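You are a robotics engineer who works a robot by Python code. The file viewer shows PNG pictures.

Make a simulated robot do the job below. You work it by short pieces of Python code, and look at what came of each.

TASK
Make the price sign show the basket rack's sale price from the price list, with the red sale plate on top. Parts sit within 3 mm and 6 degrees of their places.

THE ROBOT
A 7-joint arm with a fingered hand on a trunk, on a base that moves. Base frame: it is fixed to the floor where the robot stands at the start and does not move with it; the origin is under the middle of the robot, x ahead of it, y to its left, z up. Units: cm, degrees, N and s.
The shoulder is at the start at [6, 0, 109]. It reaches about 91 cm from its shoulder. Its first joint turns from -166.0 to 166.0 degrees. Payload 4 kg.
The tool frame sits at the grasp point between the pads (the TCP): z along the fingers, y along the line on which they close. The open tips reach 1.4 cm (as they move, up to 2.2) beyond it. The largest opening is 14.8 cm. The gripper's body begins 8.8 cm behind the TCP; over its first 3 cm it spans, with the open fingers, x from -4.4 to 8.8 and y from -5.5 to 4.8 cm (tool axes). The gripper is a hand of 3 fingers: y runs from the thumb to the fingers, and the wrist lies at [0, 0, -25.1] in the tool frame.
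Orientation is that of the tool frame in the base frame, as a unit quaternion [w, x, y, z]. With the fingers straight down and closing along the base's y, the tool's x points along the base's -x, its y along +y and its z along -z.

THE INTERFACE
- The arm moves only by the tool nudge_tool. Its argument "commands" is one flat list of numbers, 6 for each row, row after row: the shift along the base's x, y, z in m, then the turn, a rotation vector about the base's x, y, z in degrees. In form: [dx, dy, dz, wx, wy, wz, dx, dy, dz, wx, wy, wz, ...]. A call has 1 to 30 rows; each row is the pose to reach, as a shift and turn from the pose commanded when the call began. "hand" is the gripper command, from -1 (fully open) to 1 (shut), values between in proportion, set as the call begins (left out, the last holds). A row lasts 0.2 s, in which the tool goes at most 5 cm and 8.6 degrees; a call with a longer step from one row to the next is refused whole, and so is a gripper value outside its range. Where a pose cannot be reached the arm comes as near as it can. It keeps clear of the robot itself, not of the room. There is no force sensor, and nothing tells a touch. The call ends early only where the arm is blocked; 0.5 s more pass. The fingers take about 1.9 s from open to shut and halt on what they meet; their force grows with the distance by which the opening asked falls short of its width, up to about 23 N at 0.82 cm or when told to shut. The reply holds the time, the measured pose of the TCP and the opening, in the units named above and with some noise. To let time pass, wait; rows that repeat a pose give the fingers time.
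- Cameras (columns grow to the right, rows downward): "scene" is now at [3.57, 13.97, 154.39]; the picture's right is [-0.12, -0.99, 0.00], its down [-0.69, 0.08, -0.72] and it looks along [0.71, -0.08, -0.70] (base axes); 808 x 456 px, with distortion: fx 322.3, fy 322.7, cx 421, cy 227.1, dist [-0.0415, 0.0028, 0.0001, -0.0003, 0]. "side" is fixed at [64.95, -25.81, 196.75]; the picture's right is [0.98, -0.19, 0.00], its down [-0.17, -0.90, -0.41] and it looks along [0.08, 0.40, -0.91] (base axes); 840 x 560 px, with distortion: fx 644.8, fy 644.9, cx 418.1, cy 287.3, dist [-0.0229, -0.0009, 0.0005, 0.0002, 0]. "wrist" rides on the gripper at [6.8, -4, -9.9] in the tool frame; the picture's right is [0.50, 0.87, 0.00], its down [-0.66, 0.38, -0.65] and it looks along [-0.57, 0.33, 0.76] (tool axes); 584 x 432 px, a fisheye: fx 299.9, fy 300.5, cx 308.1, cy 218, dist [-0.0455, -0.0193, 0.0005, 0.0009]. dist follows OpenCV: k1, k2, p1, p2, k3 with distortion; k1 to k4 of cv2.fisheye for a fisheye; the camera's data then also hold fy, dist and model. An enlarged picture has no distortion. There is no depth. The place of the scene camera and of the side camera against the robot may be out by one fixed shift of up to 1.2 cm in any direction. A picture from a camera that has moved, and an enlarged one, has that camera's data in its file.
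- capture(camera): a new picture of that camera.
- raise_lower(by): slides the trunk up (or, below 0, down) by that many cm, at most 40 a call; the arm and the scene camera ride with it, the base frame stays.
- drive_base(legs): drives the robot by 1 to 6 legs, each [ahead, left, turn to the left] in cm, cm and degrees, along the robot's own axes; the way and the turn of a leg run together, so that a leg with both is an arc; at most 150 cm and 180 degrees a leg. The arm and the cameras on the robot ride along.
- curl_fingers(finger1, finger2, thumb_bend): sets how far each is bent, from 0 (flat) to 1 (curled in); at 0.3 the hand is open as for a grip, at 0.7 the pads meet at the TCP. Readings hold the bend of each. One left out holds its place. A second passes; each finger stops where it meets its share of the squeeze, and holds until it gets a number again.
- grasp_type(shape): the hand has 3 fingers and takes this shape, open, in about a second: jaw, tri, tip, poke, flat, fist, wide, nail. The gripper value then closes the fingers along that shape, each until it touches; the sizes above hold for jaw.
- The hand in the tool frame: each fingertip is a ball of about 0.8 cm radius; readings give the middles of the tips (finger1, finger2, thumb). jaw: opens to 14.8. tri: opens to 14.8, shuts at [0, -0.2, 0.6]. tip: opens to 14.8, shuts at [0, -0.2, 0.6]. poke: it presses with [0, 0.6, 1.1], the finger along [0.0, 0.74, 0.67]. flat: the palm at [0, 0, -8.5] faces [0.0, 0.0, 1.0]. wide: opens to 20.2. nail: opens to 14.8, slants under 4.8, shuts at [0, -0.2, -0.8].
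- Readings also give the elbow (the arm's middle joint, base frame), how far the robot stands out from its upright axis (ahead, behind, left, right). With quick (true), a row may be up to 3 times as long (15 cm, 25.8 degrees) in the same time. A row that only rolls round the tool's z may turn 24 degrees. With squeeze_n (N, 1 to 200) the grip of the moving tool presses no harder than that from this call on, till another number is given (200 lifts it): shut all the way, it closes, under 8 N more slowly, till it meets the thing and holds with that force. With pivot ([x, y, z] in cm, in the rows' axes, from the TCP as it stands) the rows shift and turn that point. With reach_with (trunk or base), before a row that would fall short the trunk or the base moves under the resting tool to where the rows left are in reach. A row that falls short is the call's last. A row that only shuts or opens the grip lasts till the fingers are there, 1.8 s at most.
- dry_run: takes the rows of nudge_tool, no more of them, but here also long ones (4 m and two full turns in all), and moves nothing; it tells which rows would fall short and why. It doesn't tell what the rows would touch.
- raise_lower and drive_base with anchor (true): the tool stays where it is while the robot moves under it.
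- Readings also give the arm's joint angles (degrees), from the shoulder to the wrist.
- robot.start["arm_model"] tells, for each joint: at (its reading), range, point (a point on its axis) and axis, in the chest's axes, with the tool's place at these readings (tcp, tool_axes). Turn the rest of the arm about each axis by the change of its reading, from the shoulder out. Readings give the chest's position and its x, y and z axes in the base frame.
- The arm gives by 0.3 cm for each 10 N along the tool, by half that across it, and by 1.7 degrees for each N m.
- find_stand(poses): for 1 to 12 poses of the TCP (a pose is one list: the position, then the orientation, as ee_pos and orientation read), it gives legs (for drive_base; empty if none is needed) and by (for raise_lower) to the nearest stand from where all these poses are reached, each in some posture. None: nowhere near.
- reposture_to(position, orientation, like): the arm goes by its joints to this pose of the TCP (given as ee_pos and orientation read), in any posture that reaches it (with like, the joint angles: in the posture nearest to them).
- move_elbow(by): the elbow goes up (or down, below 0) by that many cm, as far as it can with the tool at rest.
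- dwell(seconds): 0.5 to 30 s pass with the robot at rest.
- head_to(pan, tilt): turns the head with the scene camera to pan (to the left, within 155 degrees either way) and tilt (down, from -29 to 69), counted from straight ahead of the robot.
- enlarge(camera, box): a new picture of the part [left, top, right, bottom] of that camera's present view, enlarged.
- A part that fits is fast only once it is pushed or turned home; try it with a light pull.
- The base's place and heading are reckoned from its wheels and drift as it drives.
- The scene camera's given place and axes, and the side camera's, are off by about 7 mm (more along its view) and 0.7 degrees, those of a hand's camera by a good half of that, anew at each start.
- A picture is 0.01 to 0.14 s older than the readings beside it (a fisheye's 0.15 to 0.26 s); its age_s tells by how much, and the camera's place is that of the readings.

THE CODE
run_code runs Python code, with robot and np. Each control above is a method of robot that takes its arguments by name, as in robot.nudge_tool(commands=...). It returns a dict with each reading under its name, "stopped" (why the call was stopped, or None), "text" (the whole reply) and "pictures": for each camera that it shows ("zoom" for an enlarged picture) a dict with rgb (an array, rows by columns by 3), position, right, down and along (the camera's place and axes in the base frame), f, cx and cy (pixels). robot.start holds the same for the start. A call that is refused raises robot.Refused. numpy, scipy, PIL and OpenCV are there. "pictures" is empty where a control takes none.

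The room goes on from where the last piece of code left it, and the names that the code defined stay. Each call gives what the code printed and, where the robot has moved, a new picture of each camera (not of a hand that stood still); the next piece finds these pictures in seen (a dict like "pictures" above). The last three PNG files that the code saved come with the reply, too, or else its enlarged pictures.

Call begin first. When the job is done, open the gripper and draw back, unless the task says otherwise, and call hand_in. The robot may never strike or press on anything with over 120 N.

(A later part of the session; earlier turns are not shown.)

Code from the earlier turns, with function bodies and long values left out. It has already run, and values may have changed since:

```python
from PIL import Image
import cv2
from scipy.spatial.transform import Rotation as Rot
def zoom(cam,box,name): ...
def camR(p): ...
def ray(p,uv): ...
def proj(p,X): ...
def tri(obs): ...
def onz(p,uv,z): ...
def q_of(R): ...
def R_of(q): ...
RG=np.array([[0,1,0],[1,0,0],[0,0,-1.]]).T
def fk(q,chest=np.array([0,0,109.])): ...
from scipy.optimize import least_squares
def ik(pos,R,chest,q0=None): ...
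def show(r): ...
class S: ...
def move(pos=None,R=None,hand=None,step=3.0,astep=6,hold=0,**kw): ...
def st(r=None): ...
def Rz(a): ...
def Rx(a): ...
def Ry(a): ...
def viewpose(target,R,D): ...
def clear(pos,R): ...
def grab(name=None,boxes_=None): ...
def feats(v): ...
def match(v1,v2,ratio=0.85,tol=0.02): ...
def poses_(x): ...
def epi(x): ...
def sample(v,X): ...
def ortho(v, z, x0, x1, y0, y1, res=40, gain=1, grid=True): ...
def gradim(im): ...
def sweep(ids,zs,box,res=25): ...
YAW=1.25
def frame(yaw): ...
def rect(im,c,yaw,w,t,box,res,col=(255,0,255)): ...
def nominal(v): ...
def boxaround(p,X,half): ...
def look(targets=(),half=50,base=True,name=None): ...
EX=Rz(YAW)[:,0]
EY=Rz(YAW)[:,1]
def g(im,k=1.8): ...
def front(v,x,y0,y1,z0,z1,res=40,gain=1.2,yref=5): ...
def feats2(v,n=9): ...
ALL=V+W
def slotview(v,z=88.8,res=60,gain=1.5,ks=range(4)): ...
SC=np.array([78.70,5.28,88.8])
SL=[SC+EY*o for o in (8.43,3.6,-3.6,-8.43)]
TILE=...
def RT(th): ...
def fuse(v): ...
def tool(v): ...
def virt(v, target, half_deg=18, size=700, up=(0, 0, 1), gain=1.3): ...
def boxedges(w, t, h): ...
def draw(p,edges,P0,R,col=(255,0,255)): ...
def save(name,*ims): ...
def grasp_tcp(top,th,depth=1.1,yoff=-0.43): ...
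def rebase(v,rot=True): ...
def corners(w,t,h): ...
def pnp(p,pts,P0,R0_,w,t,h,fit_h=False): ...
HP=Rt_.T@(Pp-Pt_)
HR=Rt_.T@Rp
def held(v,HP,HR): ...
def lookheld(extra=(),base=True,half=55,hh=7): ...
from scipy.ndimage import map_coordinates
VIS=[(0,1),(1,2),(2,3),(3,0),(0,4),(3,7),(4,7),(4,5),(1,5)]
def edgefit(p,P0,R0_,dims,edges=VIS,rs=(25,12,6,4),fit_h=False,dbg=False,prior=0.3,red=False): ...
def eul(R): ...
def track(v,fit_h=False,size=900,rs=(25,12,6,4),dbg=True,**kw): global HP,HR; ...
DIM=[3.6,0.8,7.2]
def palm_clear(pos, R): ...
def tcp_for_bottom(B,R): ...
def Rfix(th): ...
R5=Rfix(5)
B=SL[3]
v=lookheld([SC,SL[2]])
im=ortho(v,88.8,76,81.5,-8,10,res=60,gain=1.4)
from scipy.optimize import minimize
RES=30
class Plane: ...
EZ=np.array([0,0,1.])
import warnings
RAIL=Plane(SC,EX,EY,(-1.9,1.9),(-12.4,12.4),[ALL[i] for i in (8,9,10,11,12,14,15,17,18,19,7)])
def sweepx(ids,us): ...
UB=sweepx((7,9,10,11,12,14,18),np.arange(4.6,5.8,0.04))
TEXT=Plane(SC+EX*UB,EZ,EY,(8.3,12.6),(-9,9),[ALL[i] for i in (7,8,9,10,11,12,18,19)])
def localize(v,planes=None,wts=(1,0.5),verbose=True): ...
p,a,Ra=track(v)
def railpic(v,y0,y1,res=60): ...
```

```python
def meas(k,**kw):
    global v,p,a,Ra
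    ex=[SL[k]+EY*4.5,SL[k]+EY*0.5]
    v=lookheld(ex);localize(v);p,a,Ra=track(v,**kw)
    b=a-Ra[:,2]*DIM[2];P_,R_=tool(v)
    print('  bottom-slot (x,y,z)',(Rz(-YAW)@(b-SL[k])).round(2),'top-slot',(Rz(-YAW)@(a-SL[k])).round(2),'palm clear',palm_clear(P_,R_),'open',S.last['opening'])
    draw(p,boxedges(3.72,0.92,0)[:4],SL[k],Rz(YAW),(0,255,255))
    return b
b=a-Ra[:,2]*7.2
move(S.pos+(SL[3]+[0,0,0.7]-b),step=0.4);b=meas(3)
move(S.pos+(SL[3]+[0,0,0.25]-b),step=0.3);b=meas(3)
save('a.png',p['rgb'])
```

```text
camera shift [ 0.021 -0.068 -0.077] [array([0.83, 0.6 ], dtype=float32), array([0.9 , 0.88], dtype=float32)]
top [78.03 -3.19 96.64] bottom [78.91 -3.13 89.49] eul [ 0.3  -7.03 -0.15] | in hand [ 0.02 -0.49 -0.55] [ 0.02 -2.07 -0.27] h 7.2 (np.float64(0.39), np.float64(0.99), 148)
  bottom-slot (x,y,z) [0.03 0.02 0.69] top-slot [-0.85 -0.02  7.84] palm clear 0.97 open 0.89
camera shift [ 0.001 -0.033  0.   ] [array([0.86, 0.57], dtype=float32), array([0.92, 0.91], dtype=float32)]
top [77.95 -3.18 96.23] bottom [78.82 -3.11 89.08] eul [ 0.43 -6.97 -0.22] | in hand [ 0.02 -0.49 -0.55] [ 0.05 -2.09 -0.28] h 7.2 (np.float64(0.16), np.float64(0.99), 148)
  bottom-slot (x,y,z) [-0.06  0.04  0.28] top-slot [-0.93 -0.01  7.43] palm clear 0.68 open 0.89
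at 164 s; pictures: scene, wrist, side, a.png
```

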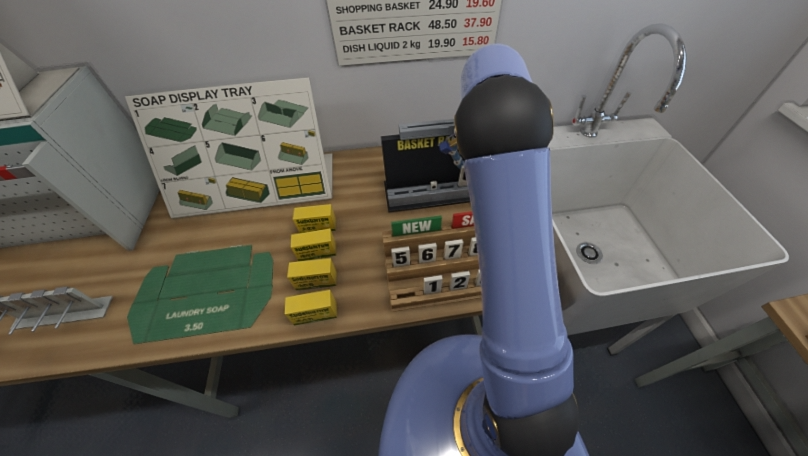

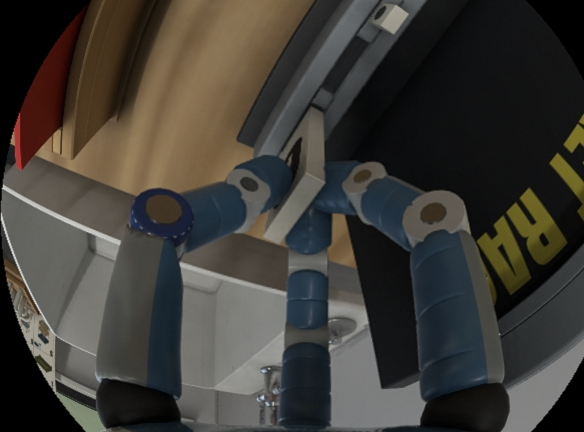

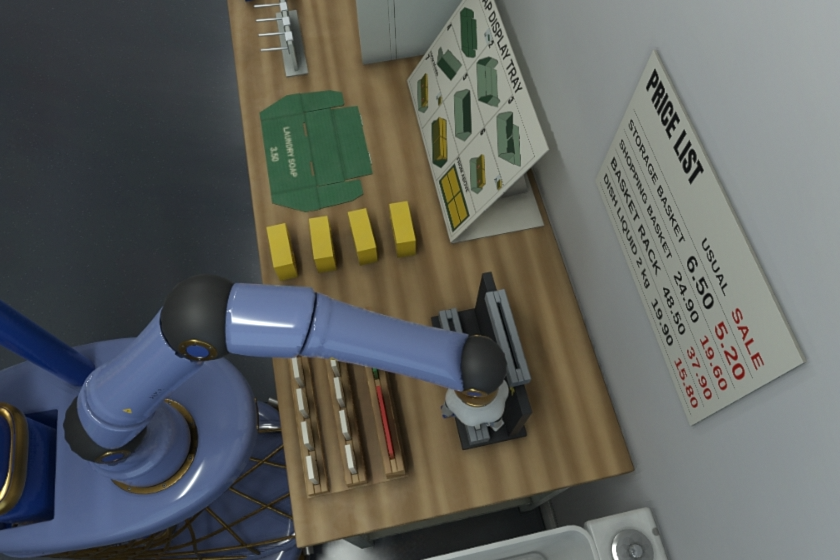

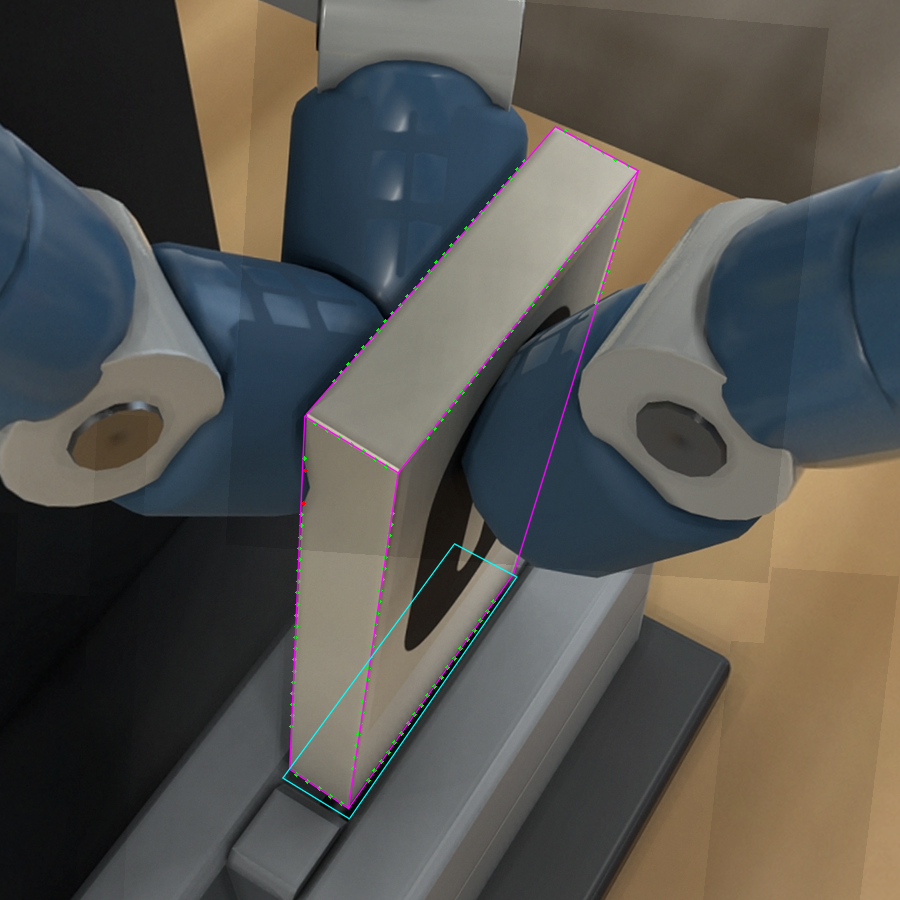

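```python
INS=[(0,1),(1,2),(2,3),(3,0),(0,4),(3,7),(1,5)]
move(S.pos+(SL[3]+[0.03,0,-0.5]-b),step=0.15);b=meas(3,edges=INS);st()
save('a.png',p['rgb'])
```

```text
camera shift [-0.047  0.029  0.046] [array([0.83, 0.5 ], dtype=float32), array([0.87, 0.91], dtype=float32)]
top [77.99 -3.31 95.4 ] bottom [78.89 -3.09 88.26] eul [ 1.64 -7.26 -0.02] | in hand [-0.01 -0.49 -0.54] [ 1.26 -2.34 -0.11] h 7.2 (np.float64(0.42), np.float64(0.98), 125)
  bottom-slot (x,y,z) [ 0.01  0.06 -0.54] top-slot [-0.9  -0.15  6.6 ] palm clear 0.48 open 0.89
pos [78.58, -3.38, 94.88] err [0.14 0.06 0.11] rot err [0.05 0.05 0.34] open 0.89 tips [[0.78, 0.59, 0.38], [-0.51, 0.49, 0.55], [0.03, -1.43, 0.61]] q [-9.6, 35.9, -24.9, 81.9, 17.9, 61.1, -20.1] chest [18.19, 2.99, 104.76]
at 166 s; pictures: scene, wrist, side, a.png
```

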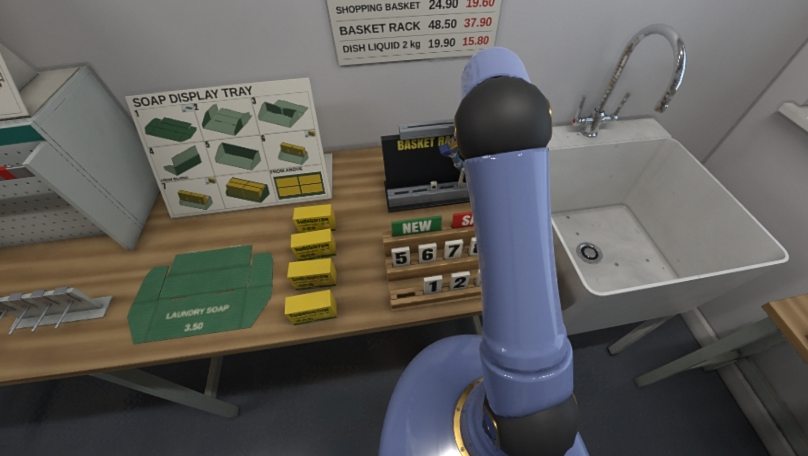

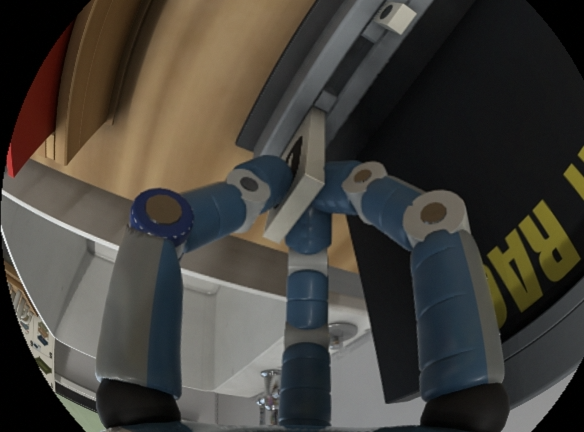

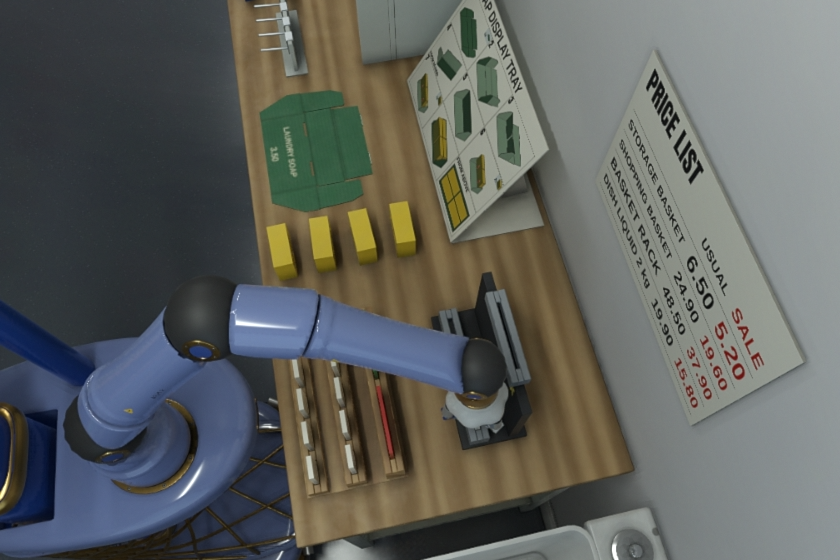

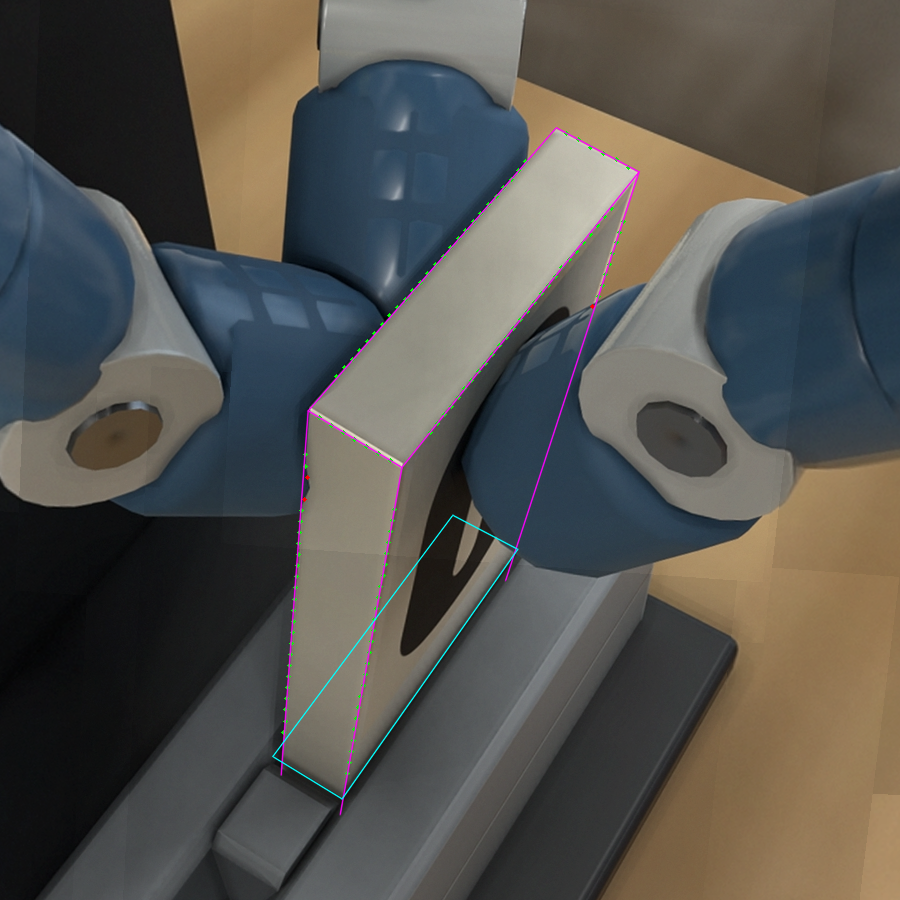

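```python
GP=np.array([0,-0.42,0.55])
def pivot_move(dG,dth,n=8):
    G=S.pos+S.R@GP;R=Rot.from_rotvec(-np.radians(dth)*EY).as_matrix()@S.R
    tgt=G+Rz(YAW)@np.array(dG,float)-R@GP
    P_,R_=tool(v);print('  clear after',palm_clear(tgt+(P_-S.pos),R))
    return move(tgt,R,step=max(1e-3,np.linalg.norm(tgt-S.pos)/n),astep=max(0.5,abs(dth)/n))
pivot_move([0.65,0.18,-0.3],5.5);b=meas(3,edges=INS,rs=(40,25,12,6,4));st()
save('a.png',p['rgb'])
```

```text
clear after 0.8
camera shift [-0.076 -0.014 -0.075] [array([0.84, 0.44], dtype=float32), array([0.84, 0.9 ], dtype=float32)]
top [78.76 -3.21 95.08] bottom [78.88 -3.07 87.88] eul [ 1.07 -0.98  0.18] | in hand [-0.02 -0.22 -0.51] [0.81 9.31 0.2 ] h 7.2 (np.float64(0.14), np.float64(0.85), 138)
  bottom-slot (x,y,z) [-0.    0.08 -0.92] top-slot [-0.13 -0.06  6.28] palm clear 0.82 open 0.93
pos [79.09, -3.09, 94.67] err [0.06 0.15 0.17] rot err [0.08 0.11 0.1 ] open 0.93 tips [[0.78, 0.59, 0.38], [-0.47, 0.65, 0.56], [0.03, -1.43, 0.61]] q [-9.9, 33.2, -24.3, 87.5, 19.3, 52.9, -21.5] chest [18.18, 2.98, 104.76]
at 170 s; pictures: scene, wrist, side, a.png
```

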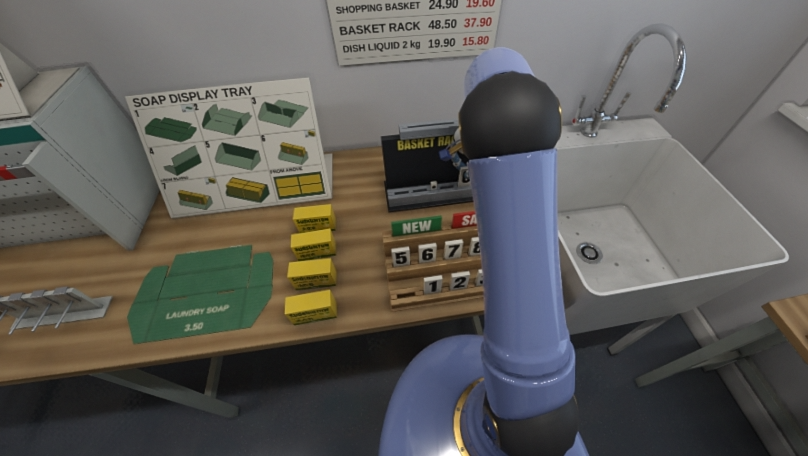

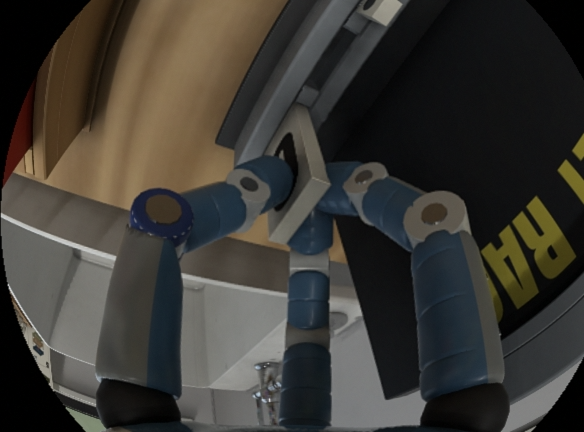

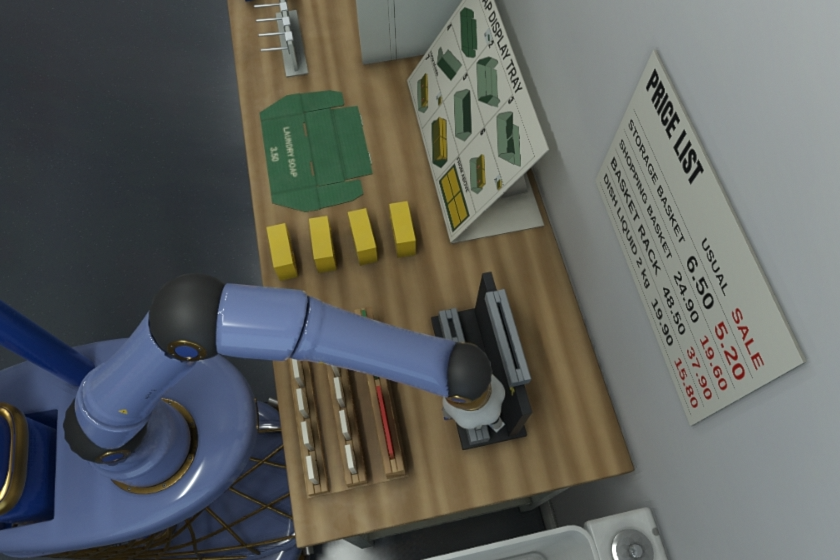

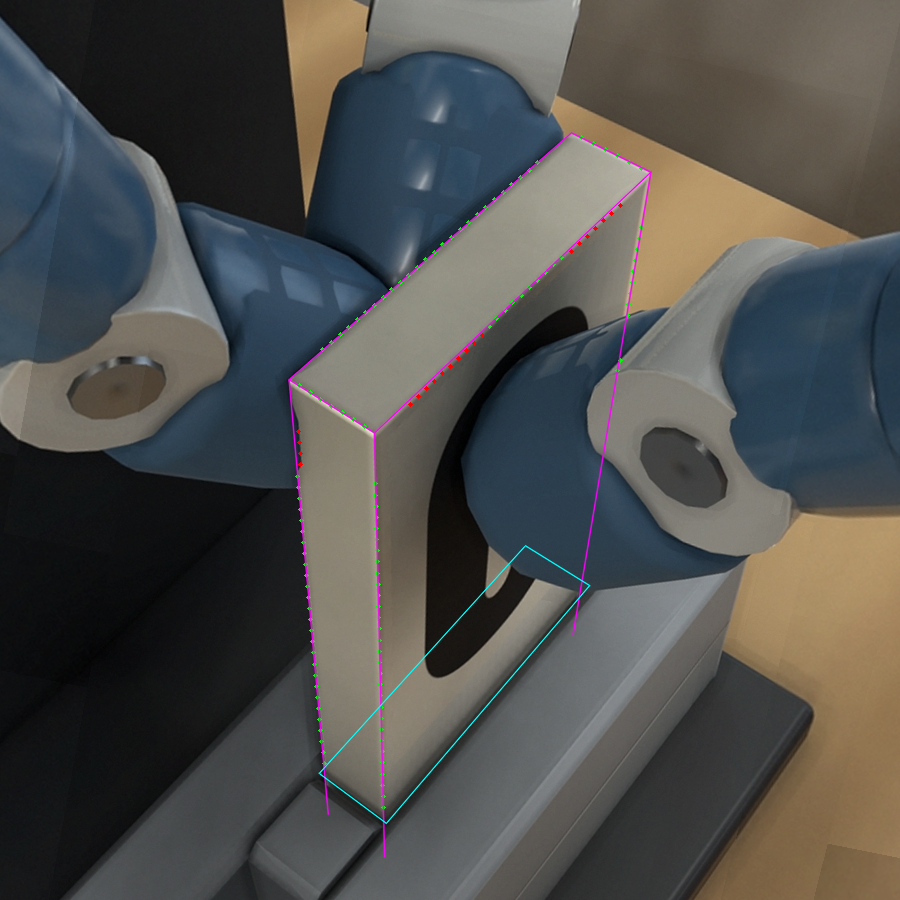

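```python
pivot_move([0.08,0.1,-0.55],0,n=4);b=meas(3,edges=INS)
pivot_move([0,0,-0.25],0,n=2);b=meas(3,edges=INS);st()
save('a.png',p['rgb'])
```

```text
clear after 0.77
camera shift [-0.036  0.069  0.005] [array([0.85, 0.32], dtype=float32), array([0.81, 0.87], dtype=float32)]
top [78.88 -3.03 94.53] bottom [78.87 -3.01 87.33] eul [0.12 0.07 0.29] | in hand [-0.   -0.19 -0.53] [-0.06 10.36  0.25] h 7.2 (np.float64(0.12), np.float64(0.84), 134)
  bottom-slot (x,y,z) [-0.01  0.14 -1.47] top-slot [-0.    0.12  5.73] palm clear 0.72 open 0.93
  clear after 0.75
camera shift [ 0.057  0.015 -0.074] [array([0.84, 0.28], dtype=float32), array([0.82, 0.86], dtype=float32)]
top [78.91 -3.05 94.5 ] bottom [78.89 -3.02 87.3 ] eul [0.28 0.18 0.28] | in hand [-0.   -0.14 -0.59] [ 0.04 10.58  0.2 ] h 7.2 (np.float64(0.1), np.float64(0.82), 134)
  bottom-slot (x,y,z) [ 0.01  0.13 -1.5 ] top-slot [0.03 0.1  5.7 ] palm clear 0.74 open 0.95
pos [79.08, -3.02, 93.93] err [-0.03  0.12  0.23] rot err [0.08 0.11 0.1 ] open 0.95 tips [[0.77, 0.69, 0.35], [-0.47, 0.65, 0.56], [0.03, -1.34, 0.65]] q [-11.2, 34.1, -25.9, 87.9, 21.0, 52.1, -22.6] chest [18.21, 2.92, 104.72]
at 174 s; pictures: scene, wrist, side, a.png
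```

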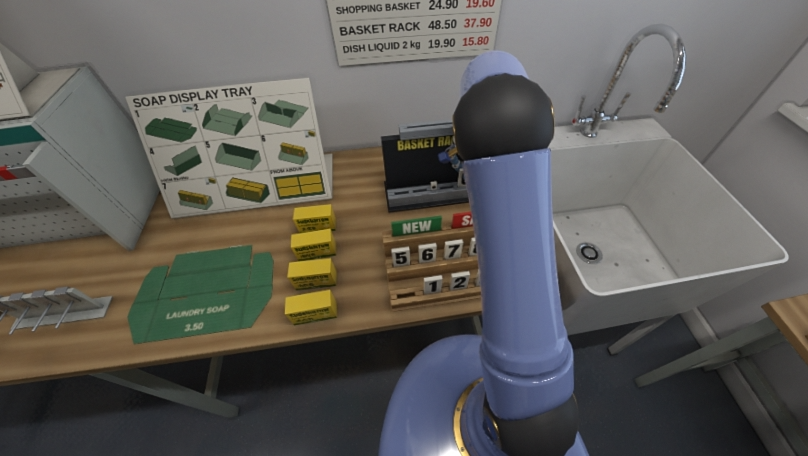

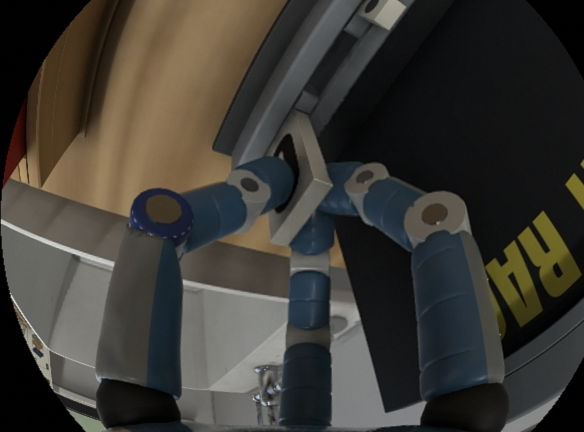

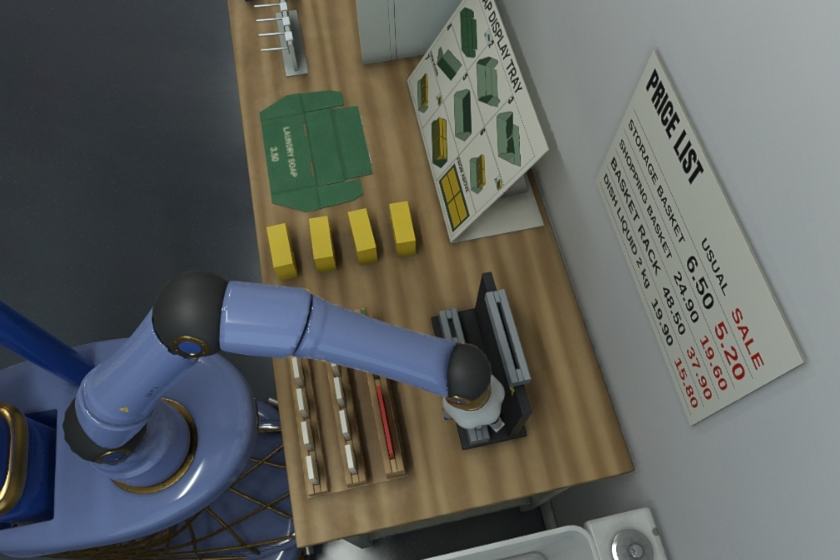

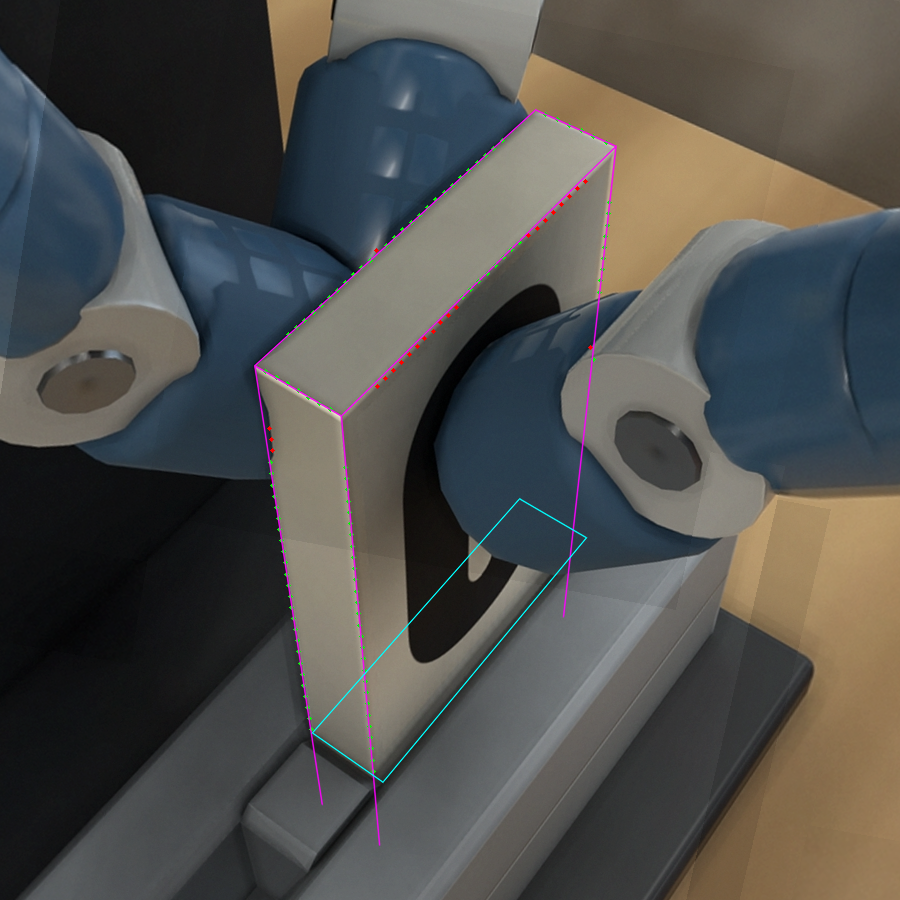

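```python
move(S.pos+[0,0,0.12]);move(hand=0.62,hold=6);st()
b=meas(3,edges=INS);pa=p
move(S.pos+[0,0,2.5],step=0.6);move(S.pos+[-1.5,0,3],step=1)
v=fuse(look([SL[3]+[0,0,5],SL[3]]));localize(v)
def check(v,top,dims=(3.6,0.8,7.2),edges=None,size=700,half_deg=14,**kw):
    p=virt(v,top-[0,0,dims[2]*0.4],half_deg=half_deg,size=size)
    a,Ra,h,e=edgefit(p,np.array(top,float),Rz(YAW),list(dims),edges=edges or INS,rs=(15,8,4),dbg=True,**kw)
    print('seen top',a.round(2),'off',(Rz(-YAW)@(a-top)).round(2),'eul',eul(Ra),e)
    draw(p,[(corners(*dims)[i],corners(*dims)[j]) for i,j in (edges or INS)],a,Ra);return p,a,Ra
p,_,_=check(v,SL[3]+[0,0,5.7]);save('a.png',p['rgb'])
```

```text
pos [79.3, -3.01, 93.87] err [0.19 0.13 0.05] rot err [ 0.08 -0.05  0.1 ] open 2.89 tips [[1.87, 1.18, 0.6], [-1.93, 1.11, 0.56], [0.03, -2.19, 0.65]] q [-11.1, 34.2, -25.9, 87.7, 21.0, 52.2, -22.6] chest [18.25, 2.91, 104.72]
camera shift [-0.051  0.032  0.054] [array([0.83, 0.33], dtype=float32), array([0.76, 0.78], dtype=float32)]
top [78.87 -3.01 94.52] bottom [78.92 -3.04 87.32] eul [-0.23 -0.35  0.43] | in hand [ 0.04 -0.27 -0.66] [-0.5  10.06  0.31] h 7.2 (np.float64(0.35), np.float64(0.83), 143)
  bottom-slot (x,y,z) [ 0.04  0.11 -1.48] top-slot [-0.01  0.14  5.72] palm clear 0.64 open 2.89
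camera shift [-0.012  0.068  0.043] [array([0.85, 0.57], dtype=float32), array([0.87, 0.93], dtype=float32)]
seen top [78.85 -3.03 94.57] off [-0.03  0.12  0.07] eul [-0.2  -0.33  0.4 ] (np.float64(0.28), np.float64(0.86), 99)
at 181 s; pictures: scene, wrist, side, a.png
```

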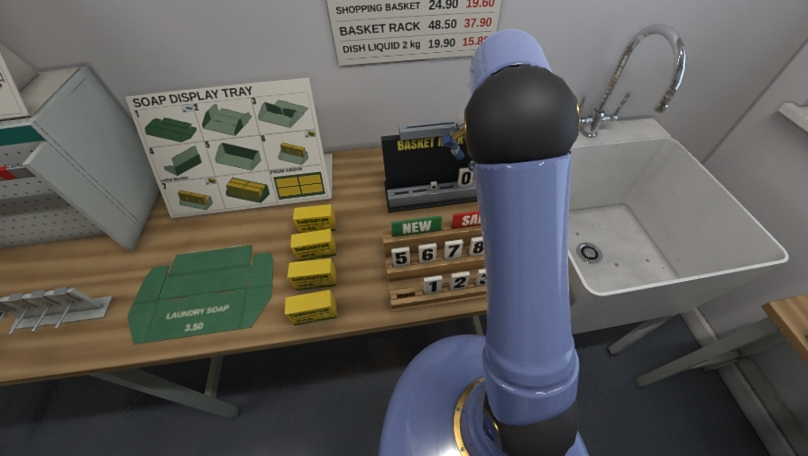

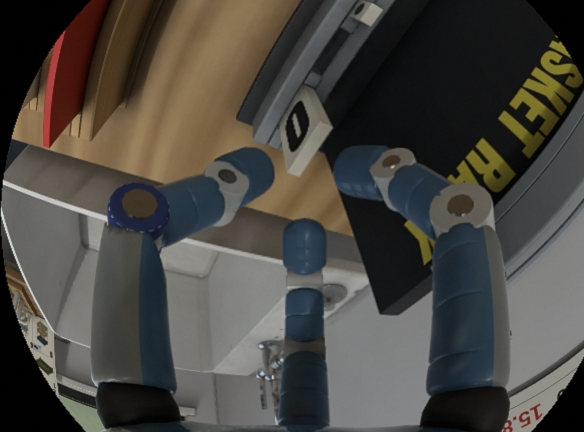

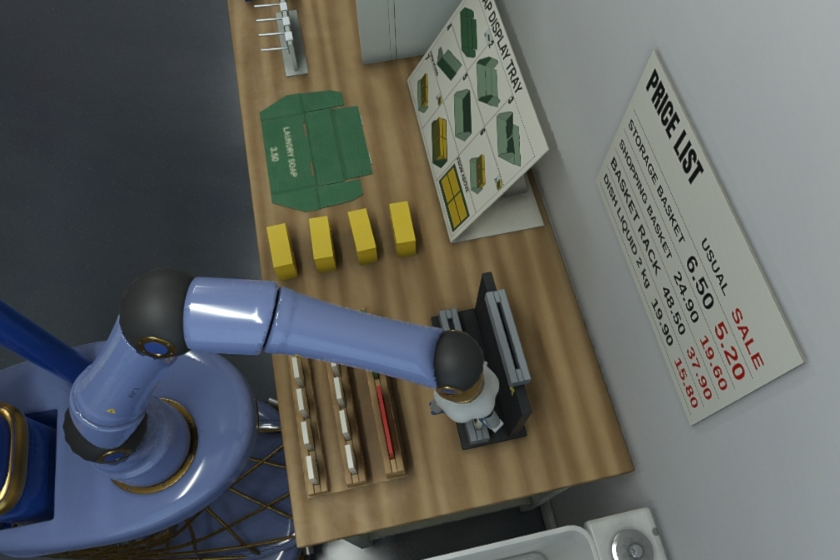

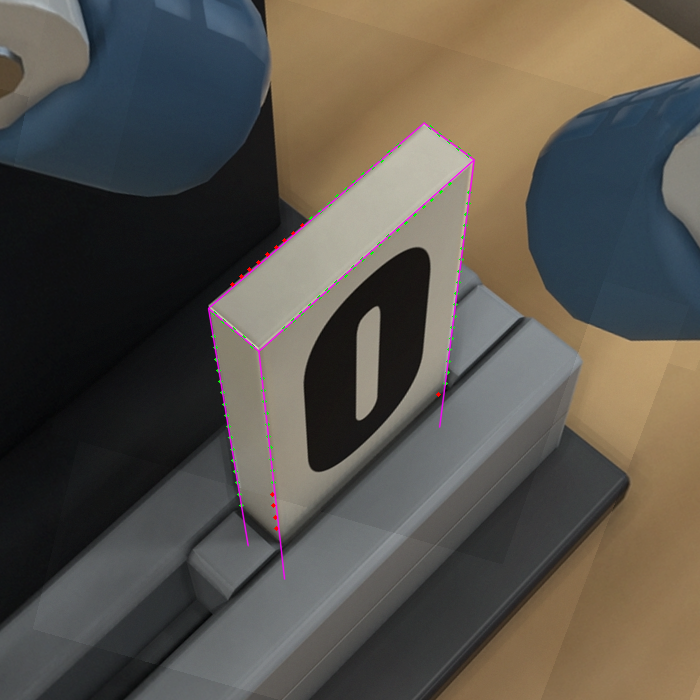

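```python
SL0=[s.copy() for s in SL]
def approach(top,dims,th=0,depth=1.1,yoff=-0.42,hand=0.5,**kw):
    global HP,HR,DIM,v,p
    DIM=list(dims);gp=grasp_tcp(top,th,depth,yoff)
    move([S.pos[0]-2,S.pos[1],max(S.pos[2],105)],hand=hand,squeeze_n=5)
    move([gp[0],gp[1],105],RT(th));move(gp+[0,0,3],step=2)
    for dz,nxt in ((3,1.8),(1.8,0)):
        v=fuse(look([top,top-[0,0,3]],half=60,base=dims[0]>5))
        p,a,Ra=check(v,top,dims,**kw);P_,R_=tool(v)
        want=grasp_tcp(a*[1,1,0]+[0,0,(a[2]+top[2])/2],th,depth,yoff);print('  tool vs wanted',(P_-want).round(2),'rot',np.degrees(Rot.from_matrix(R_@RT(th).T).as_rotvec()).round(2))
        move(S.pos+(want+[0,0,nxt]-P_),step=0.6)
    v=fuse(look([top,top-[0,0,3]],half=60,base=dims[0]>5));p,a,Ra=check(v,top,dims,**kw);P_,R_=tool(v)
    HP=R_.T@(a-P_);HR=R_.T@Ra;print('in hand',HP.round(2))
approach(TILE['9'],(3.6,0.8,7.2),half_deg=18);st();save('a.png',p['rgb'])
```

```text
seen top [57.41 -6.33 95.06] off [0.05 0.06 0.13] eul [0.17 0.05 0.3 ] (np.float64(0.34), np.float64(0.96), 79)
  tool vs wanted [0.05 0.09 3.09] rot [-0.06  0.08  0.08]
seen top [57.48 -6.45 94.94] off [ 0.11 -0.06  0.01] eul [-0.18 -0.1   0.21] (np.float64(0.14), np.float64(0.92), 84)
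  tool vs wanted [0.03 0.02 1.79] rot [-0.09  0.06  0.14]
seen top [57.49 -6.35 94.97] off [0.14 0.03 0.04] eul [-0.55 -0.14  0.03] (np.float64(0.25), np.float64(0.89), 99)
in hand [ 0.07 -0.4  -0.42]
pos [57.81, -6.51, 94.54] err [ 0.11 -0.02  0.19] rot err [-0.08  0.08  0.05] open 3.73 tips [[2.29, 1.4, 0.58], [-2.34, 1.33, 0.56], [0.01, -2.56, 0.57]] q [-12.9, 8.3, -30.2, 123.2, 5.3, 49.9, -22.0] chest [18.32, 2.87, 104.8]
at 191 s; pictures: scene, wrist, side, a.png
```

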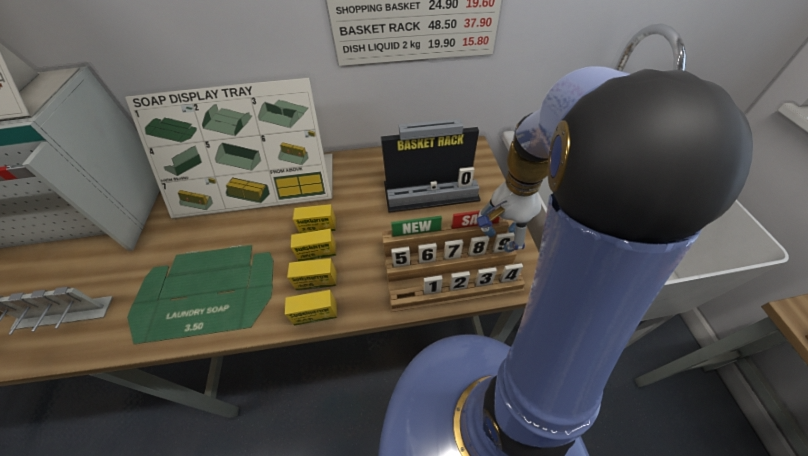

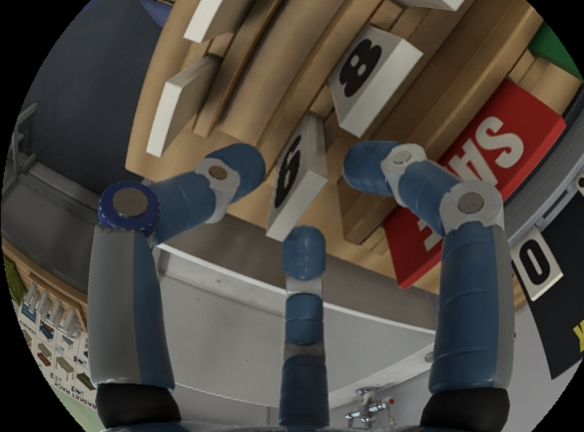

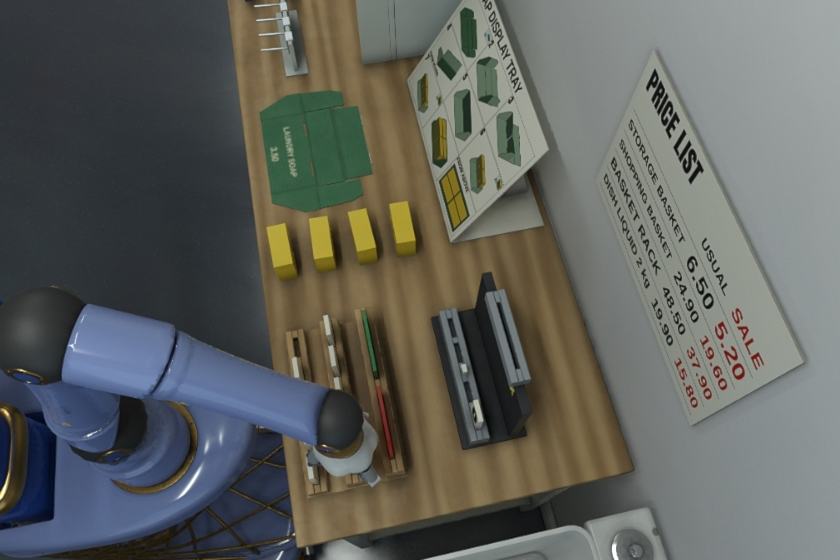

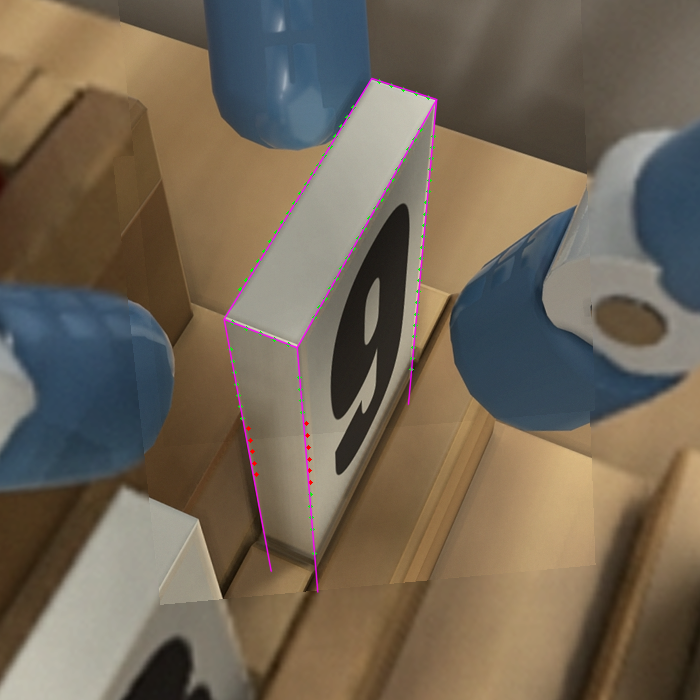

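```python
def grip_lift(sq=5,**kw):
    global v,p,a,Ra
    move(hand=1,hold=10,squeeze_n=sq);st()
    move(S.pos+[0,0,2.2],step=0.3);move(S.pos+[0,0,3],step=0.8)
    robot.dwell(seconds=3)
    v=lookheld(hh=DIM[2]);st();p,a,Ra=track(v,rs=(40,25,12,6,4),**kw)
grip_lift();save('a.png',p['rgb'])
```

```text
pos [57.81, -6.51, 94.53] err [ 0.11 -0.02  0.18] rot err [-0.08  0.08  0.05] open 0.86 tips [[0.94, 0.7, 0.48], [-0.88, 0.69, 0.57], [-0.03, -1.35, 0.61]] q [-12.9, 8.3, -30.2, 123.1, 5.3, 49.9, -22.0] chest [18.32, 2.87, 104.8]
pos [57.86, -6.36, 99.56] err [0.16 0.13 0.01] rot err [-0.08  0.08  0.05] open 0.95 tips [[0.9, 0.54, 0.46], [-0.88, 0.69, 0.57], [-0.03, -1.35, 0.61]] q [-13.8, 3.1, -29.9, 118.3, 1.7, 59.1, -18.5] chest [18.32, 2.87, 104.8]
top [ 57.4   -6.31 100.06] bottom [57.64 -6.37 92.87] eul [-0.53 -1.88  0.46] | in hand [ 0.07 -0.38 -0.46] [-0.48 -1.98  0.35] h 7.2 (np.float64(0.48), np.float64(0.94), 145)
at 201 s; pictures: scene, wrist, side, a.png
```

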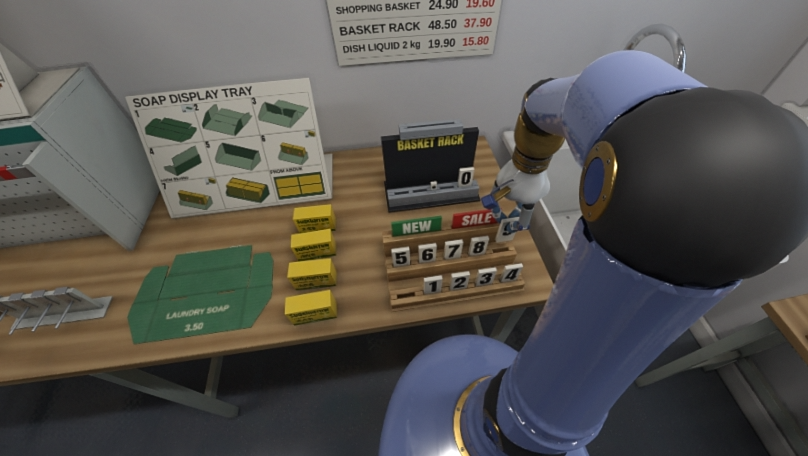

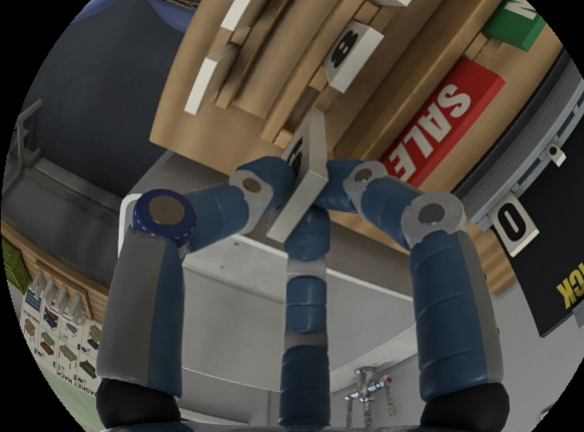

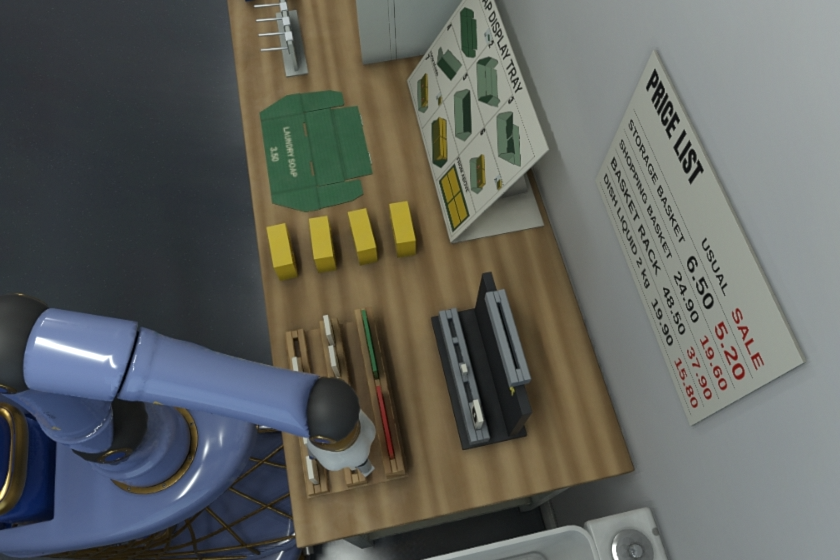

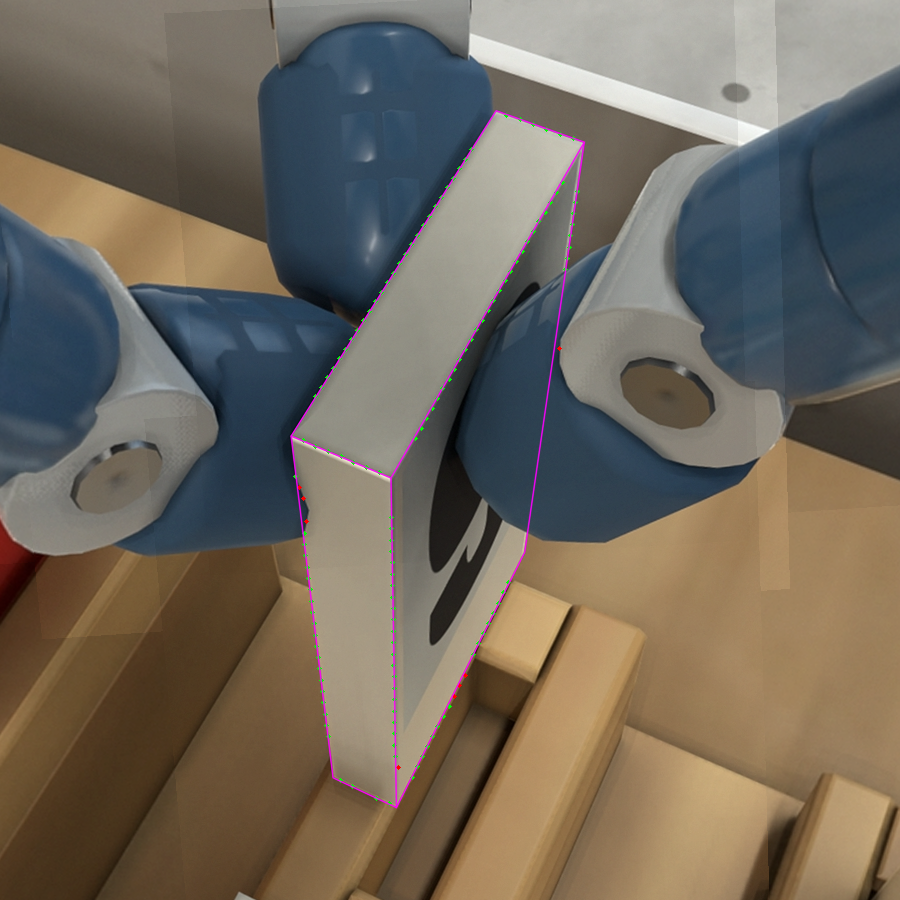

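```python
SL=[s+EY*0.09 for s in SL0]
def to_slot(k):
    global b
    R5=Rfix(5);B=SL[k]
    move([S.pos[0],S.pos[1],106],step=1.5)
    move(tcp_for_bottom(B+[-3,0,11],R5),R5,step=2)
    move(tcp_for_bottom(B+[0,0,7],R5),R5,step=1.5)
    move(tcp_for_bottom(B+[0,0,1.4],R5),R5,step=0.8);b=meas(k)
    move(S.pos+(B+[0,0,0.7]-b),step=0.4);b=meas(k)
    move(S.pos+(B+[-0.02,0,0.25]-b),step=0.3);b=meas(k)
to_slot(2);st();save('a.png',p['rgb']);save('b.png',railpic(v,-4,14))
```

```text
camera shift [-0.093  0.062  0.017] [array([0.77, 0.53], dtype=float32), array([0.89, 0.95], dtype=float32)]
top [77.97  1.84 97.48] bottom [78.96  1.83 90.35] eul [-0.26 -7.87 -0.01] | in hand [ 0.06 -0.41 -0.46] [-0.63 -2.91  0.49] h 7.2 (np.float64(0.44), np.float64(0.93), 144)
  bottom-slot (x,y,z) [0.18 0.05 1.55] top-slot [-0.81  0.08  8.68] palm clear 1.11 open 0.95
camera shift [ 0.013  0.038 -0.041] [array([0.72, 0.46], dtype=float32), array([0.89, 0.94], dtype=float32)]
top [77.74  1.79 96.61] bottom [78.72  1.78 89.48] eul [-0.22 -7.84 -0.08] | in hand [ 0.06 -0.41 -0.46] [-0.66 -2.87  0.43] h 7.2 (np.float64(0.25), np.float64(0.95), 144)
  bottom-slot (x,y,z) [-0.05  0.01  0.68] top-slot [-1.03  0.04  7.81] palm clear 1.17 open 0.95
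camera shift [-0.07   0.064  0.006] [array([0.69, 0.4 ], dtype=float32), array([0.88, 0.94], dtype=float32)]
top [77.8   1.75 96.18] bottom [78.79  1.74 89.05] eul [-0.27 -7.91 -0.05] | in hand [ 0.07 -0.41 -0.46] [-0.58 -2.92  0.45] h 7.2 (np.float64(0.46), np.float64(0.95), 143)
  bottom-slot (x,y,z) [ 0.01 -0.03  0.25] top-slot [-0.98  0.    7.38] palm clear 0.82 open 0.95
pos [78.36, 1.61, 95.81] err [ 0.18 -0.01  0.17] rot err [ 0.02  0.05 -0.19] open 0.95 tips [[0.9, 0.54, 0.46], [-0.91, 0.6, 0.44], [-0.03, -1.35, 0.61]] q [-14.9, 34.1, -24.1, 83.3, 16.2, 61.0, -13.3] chest [18.33, 2.87, 104.79]
at 214 s; pictures: scene, wrist, side, a.png, b.png
```

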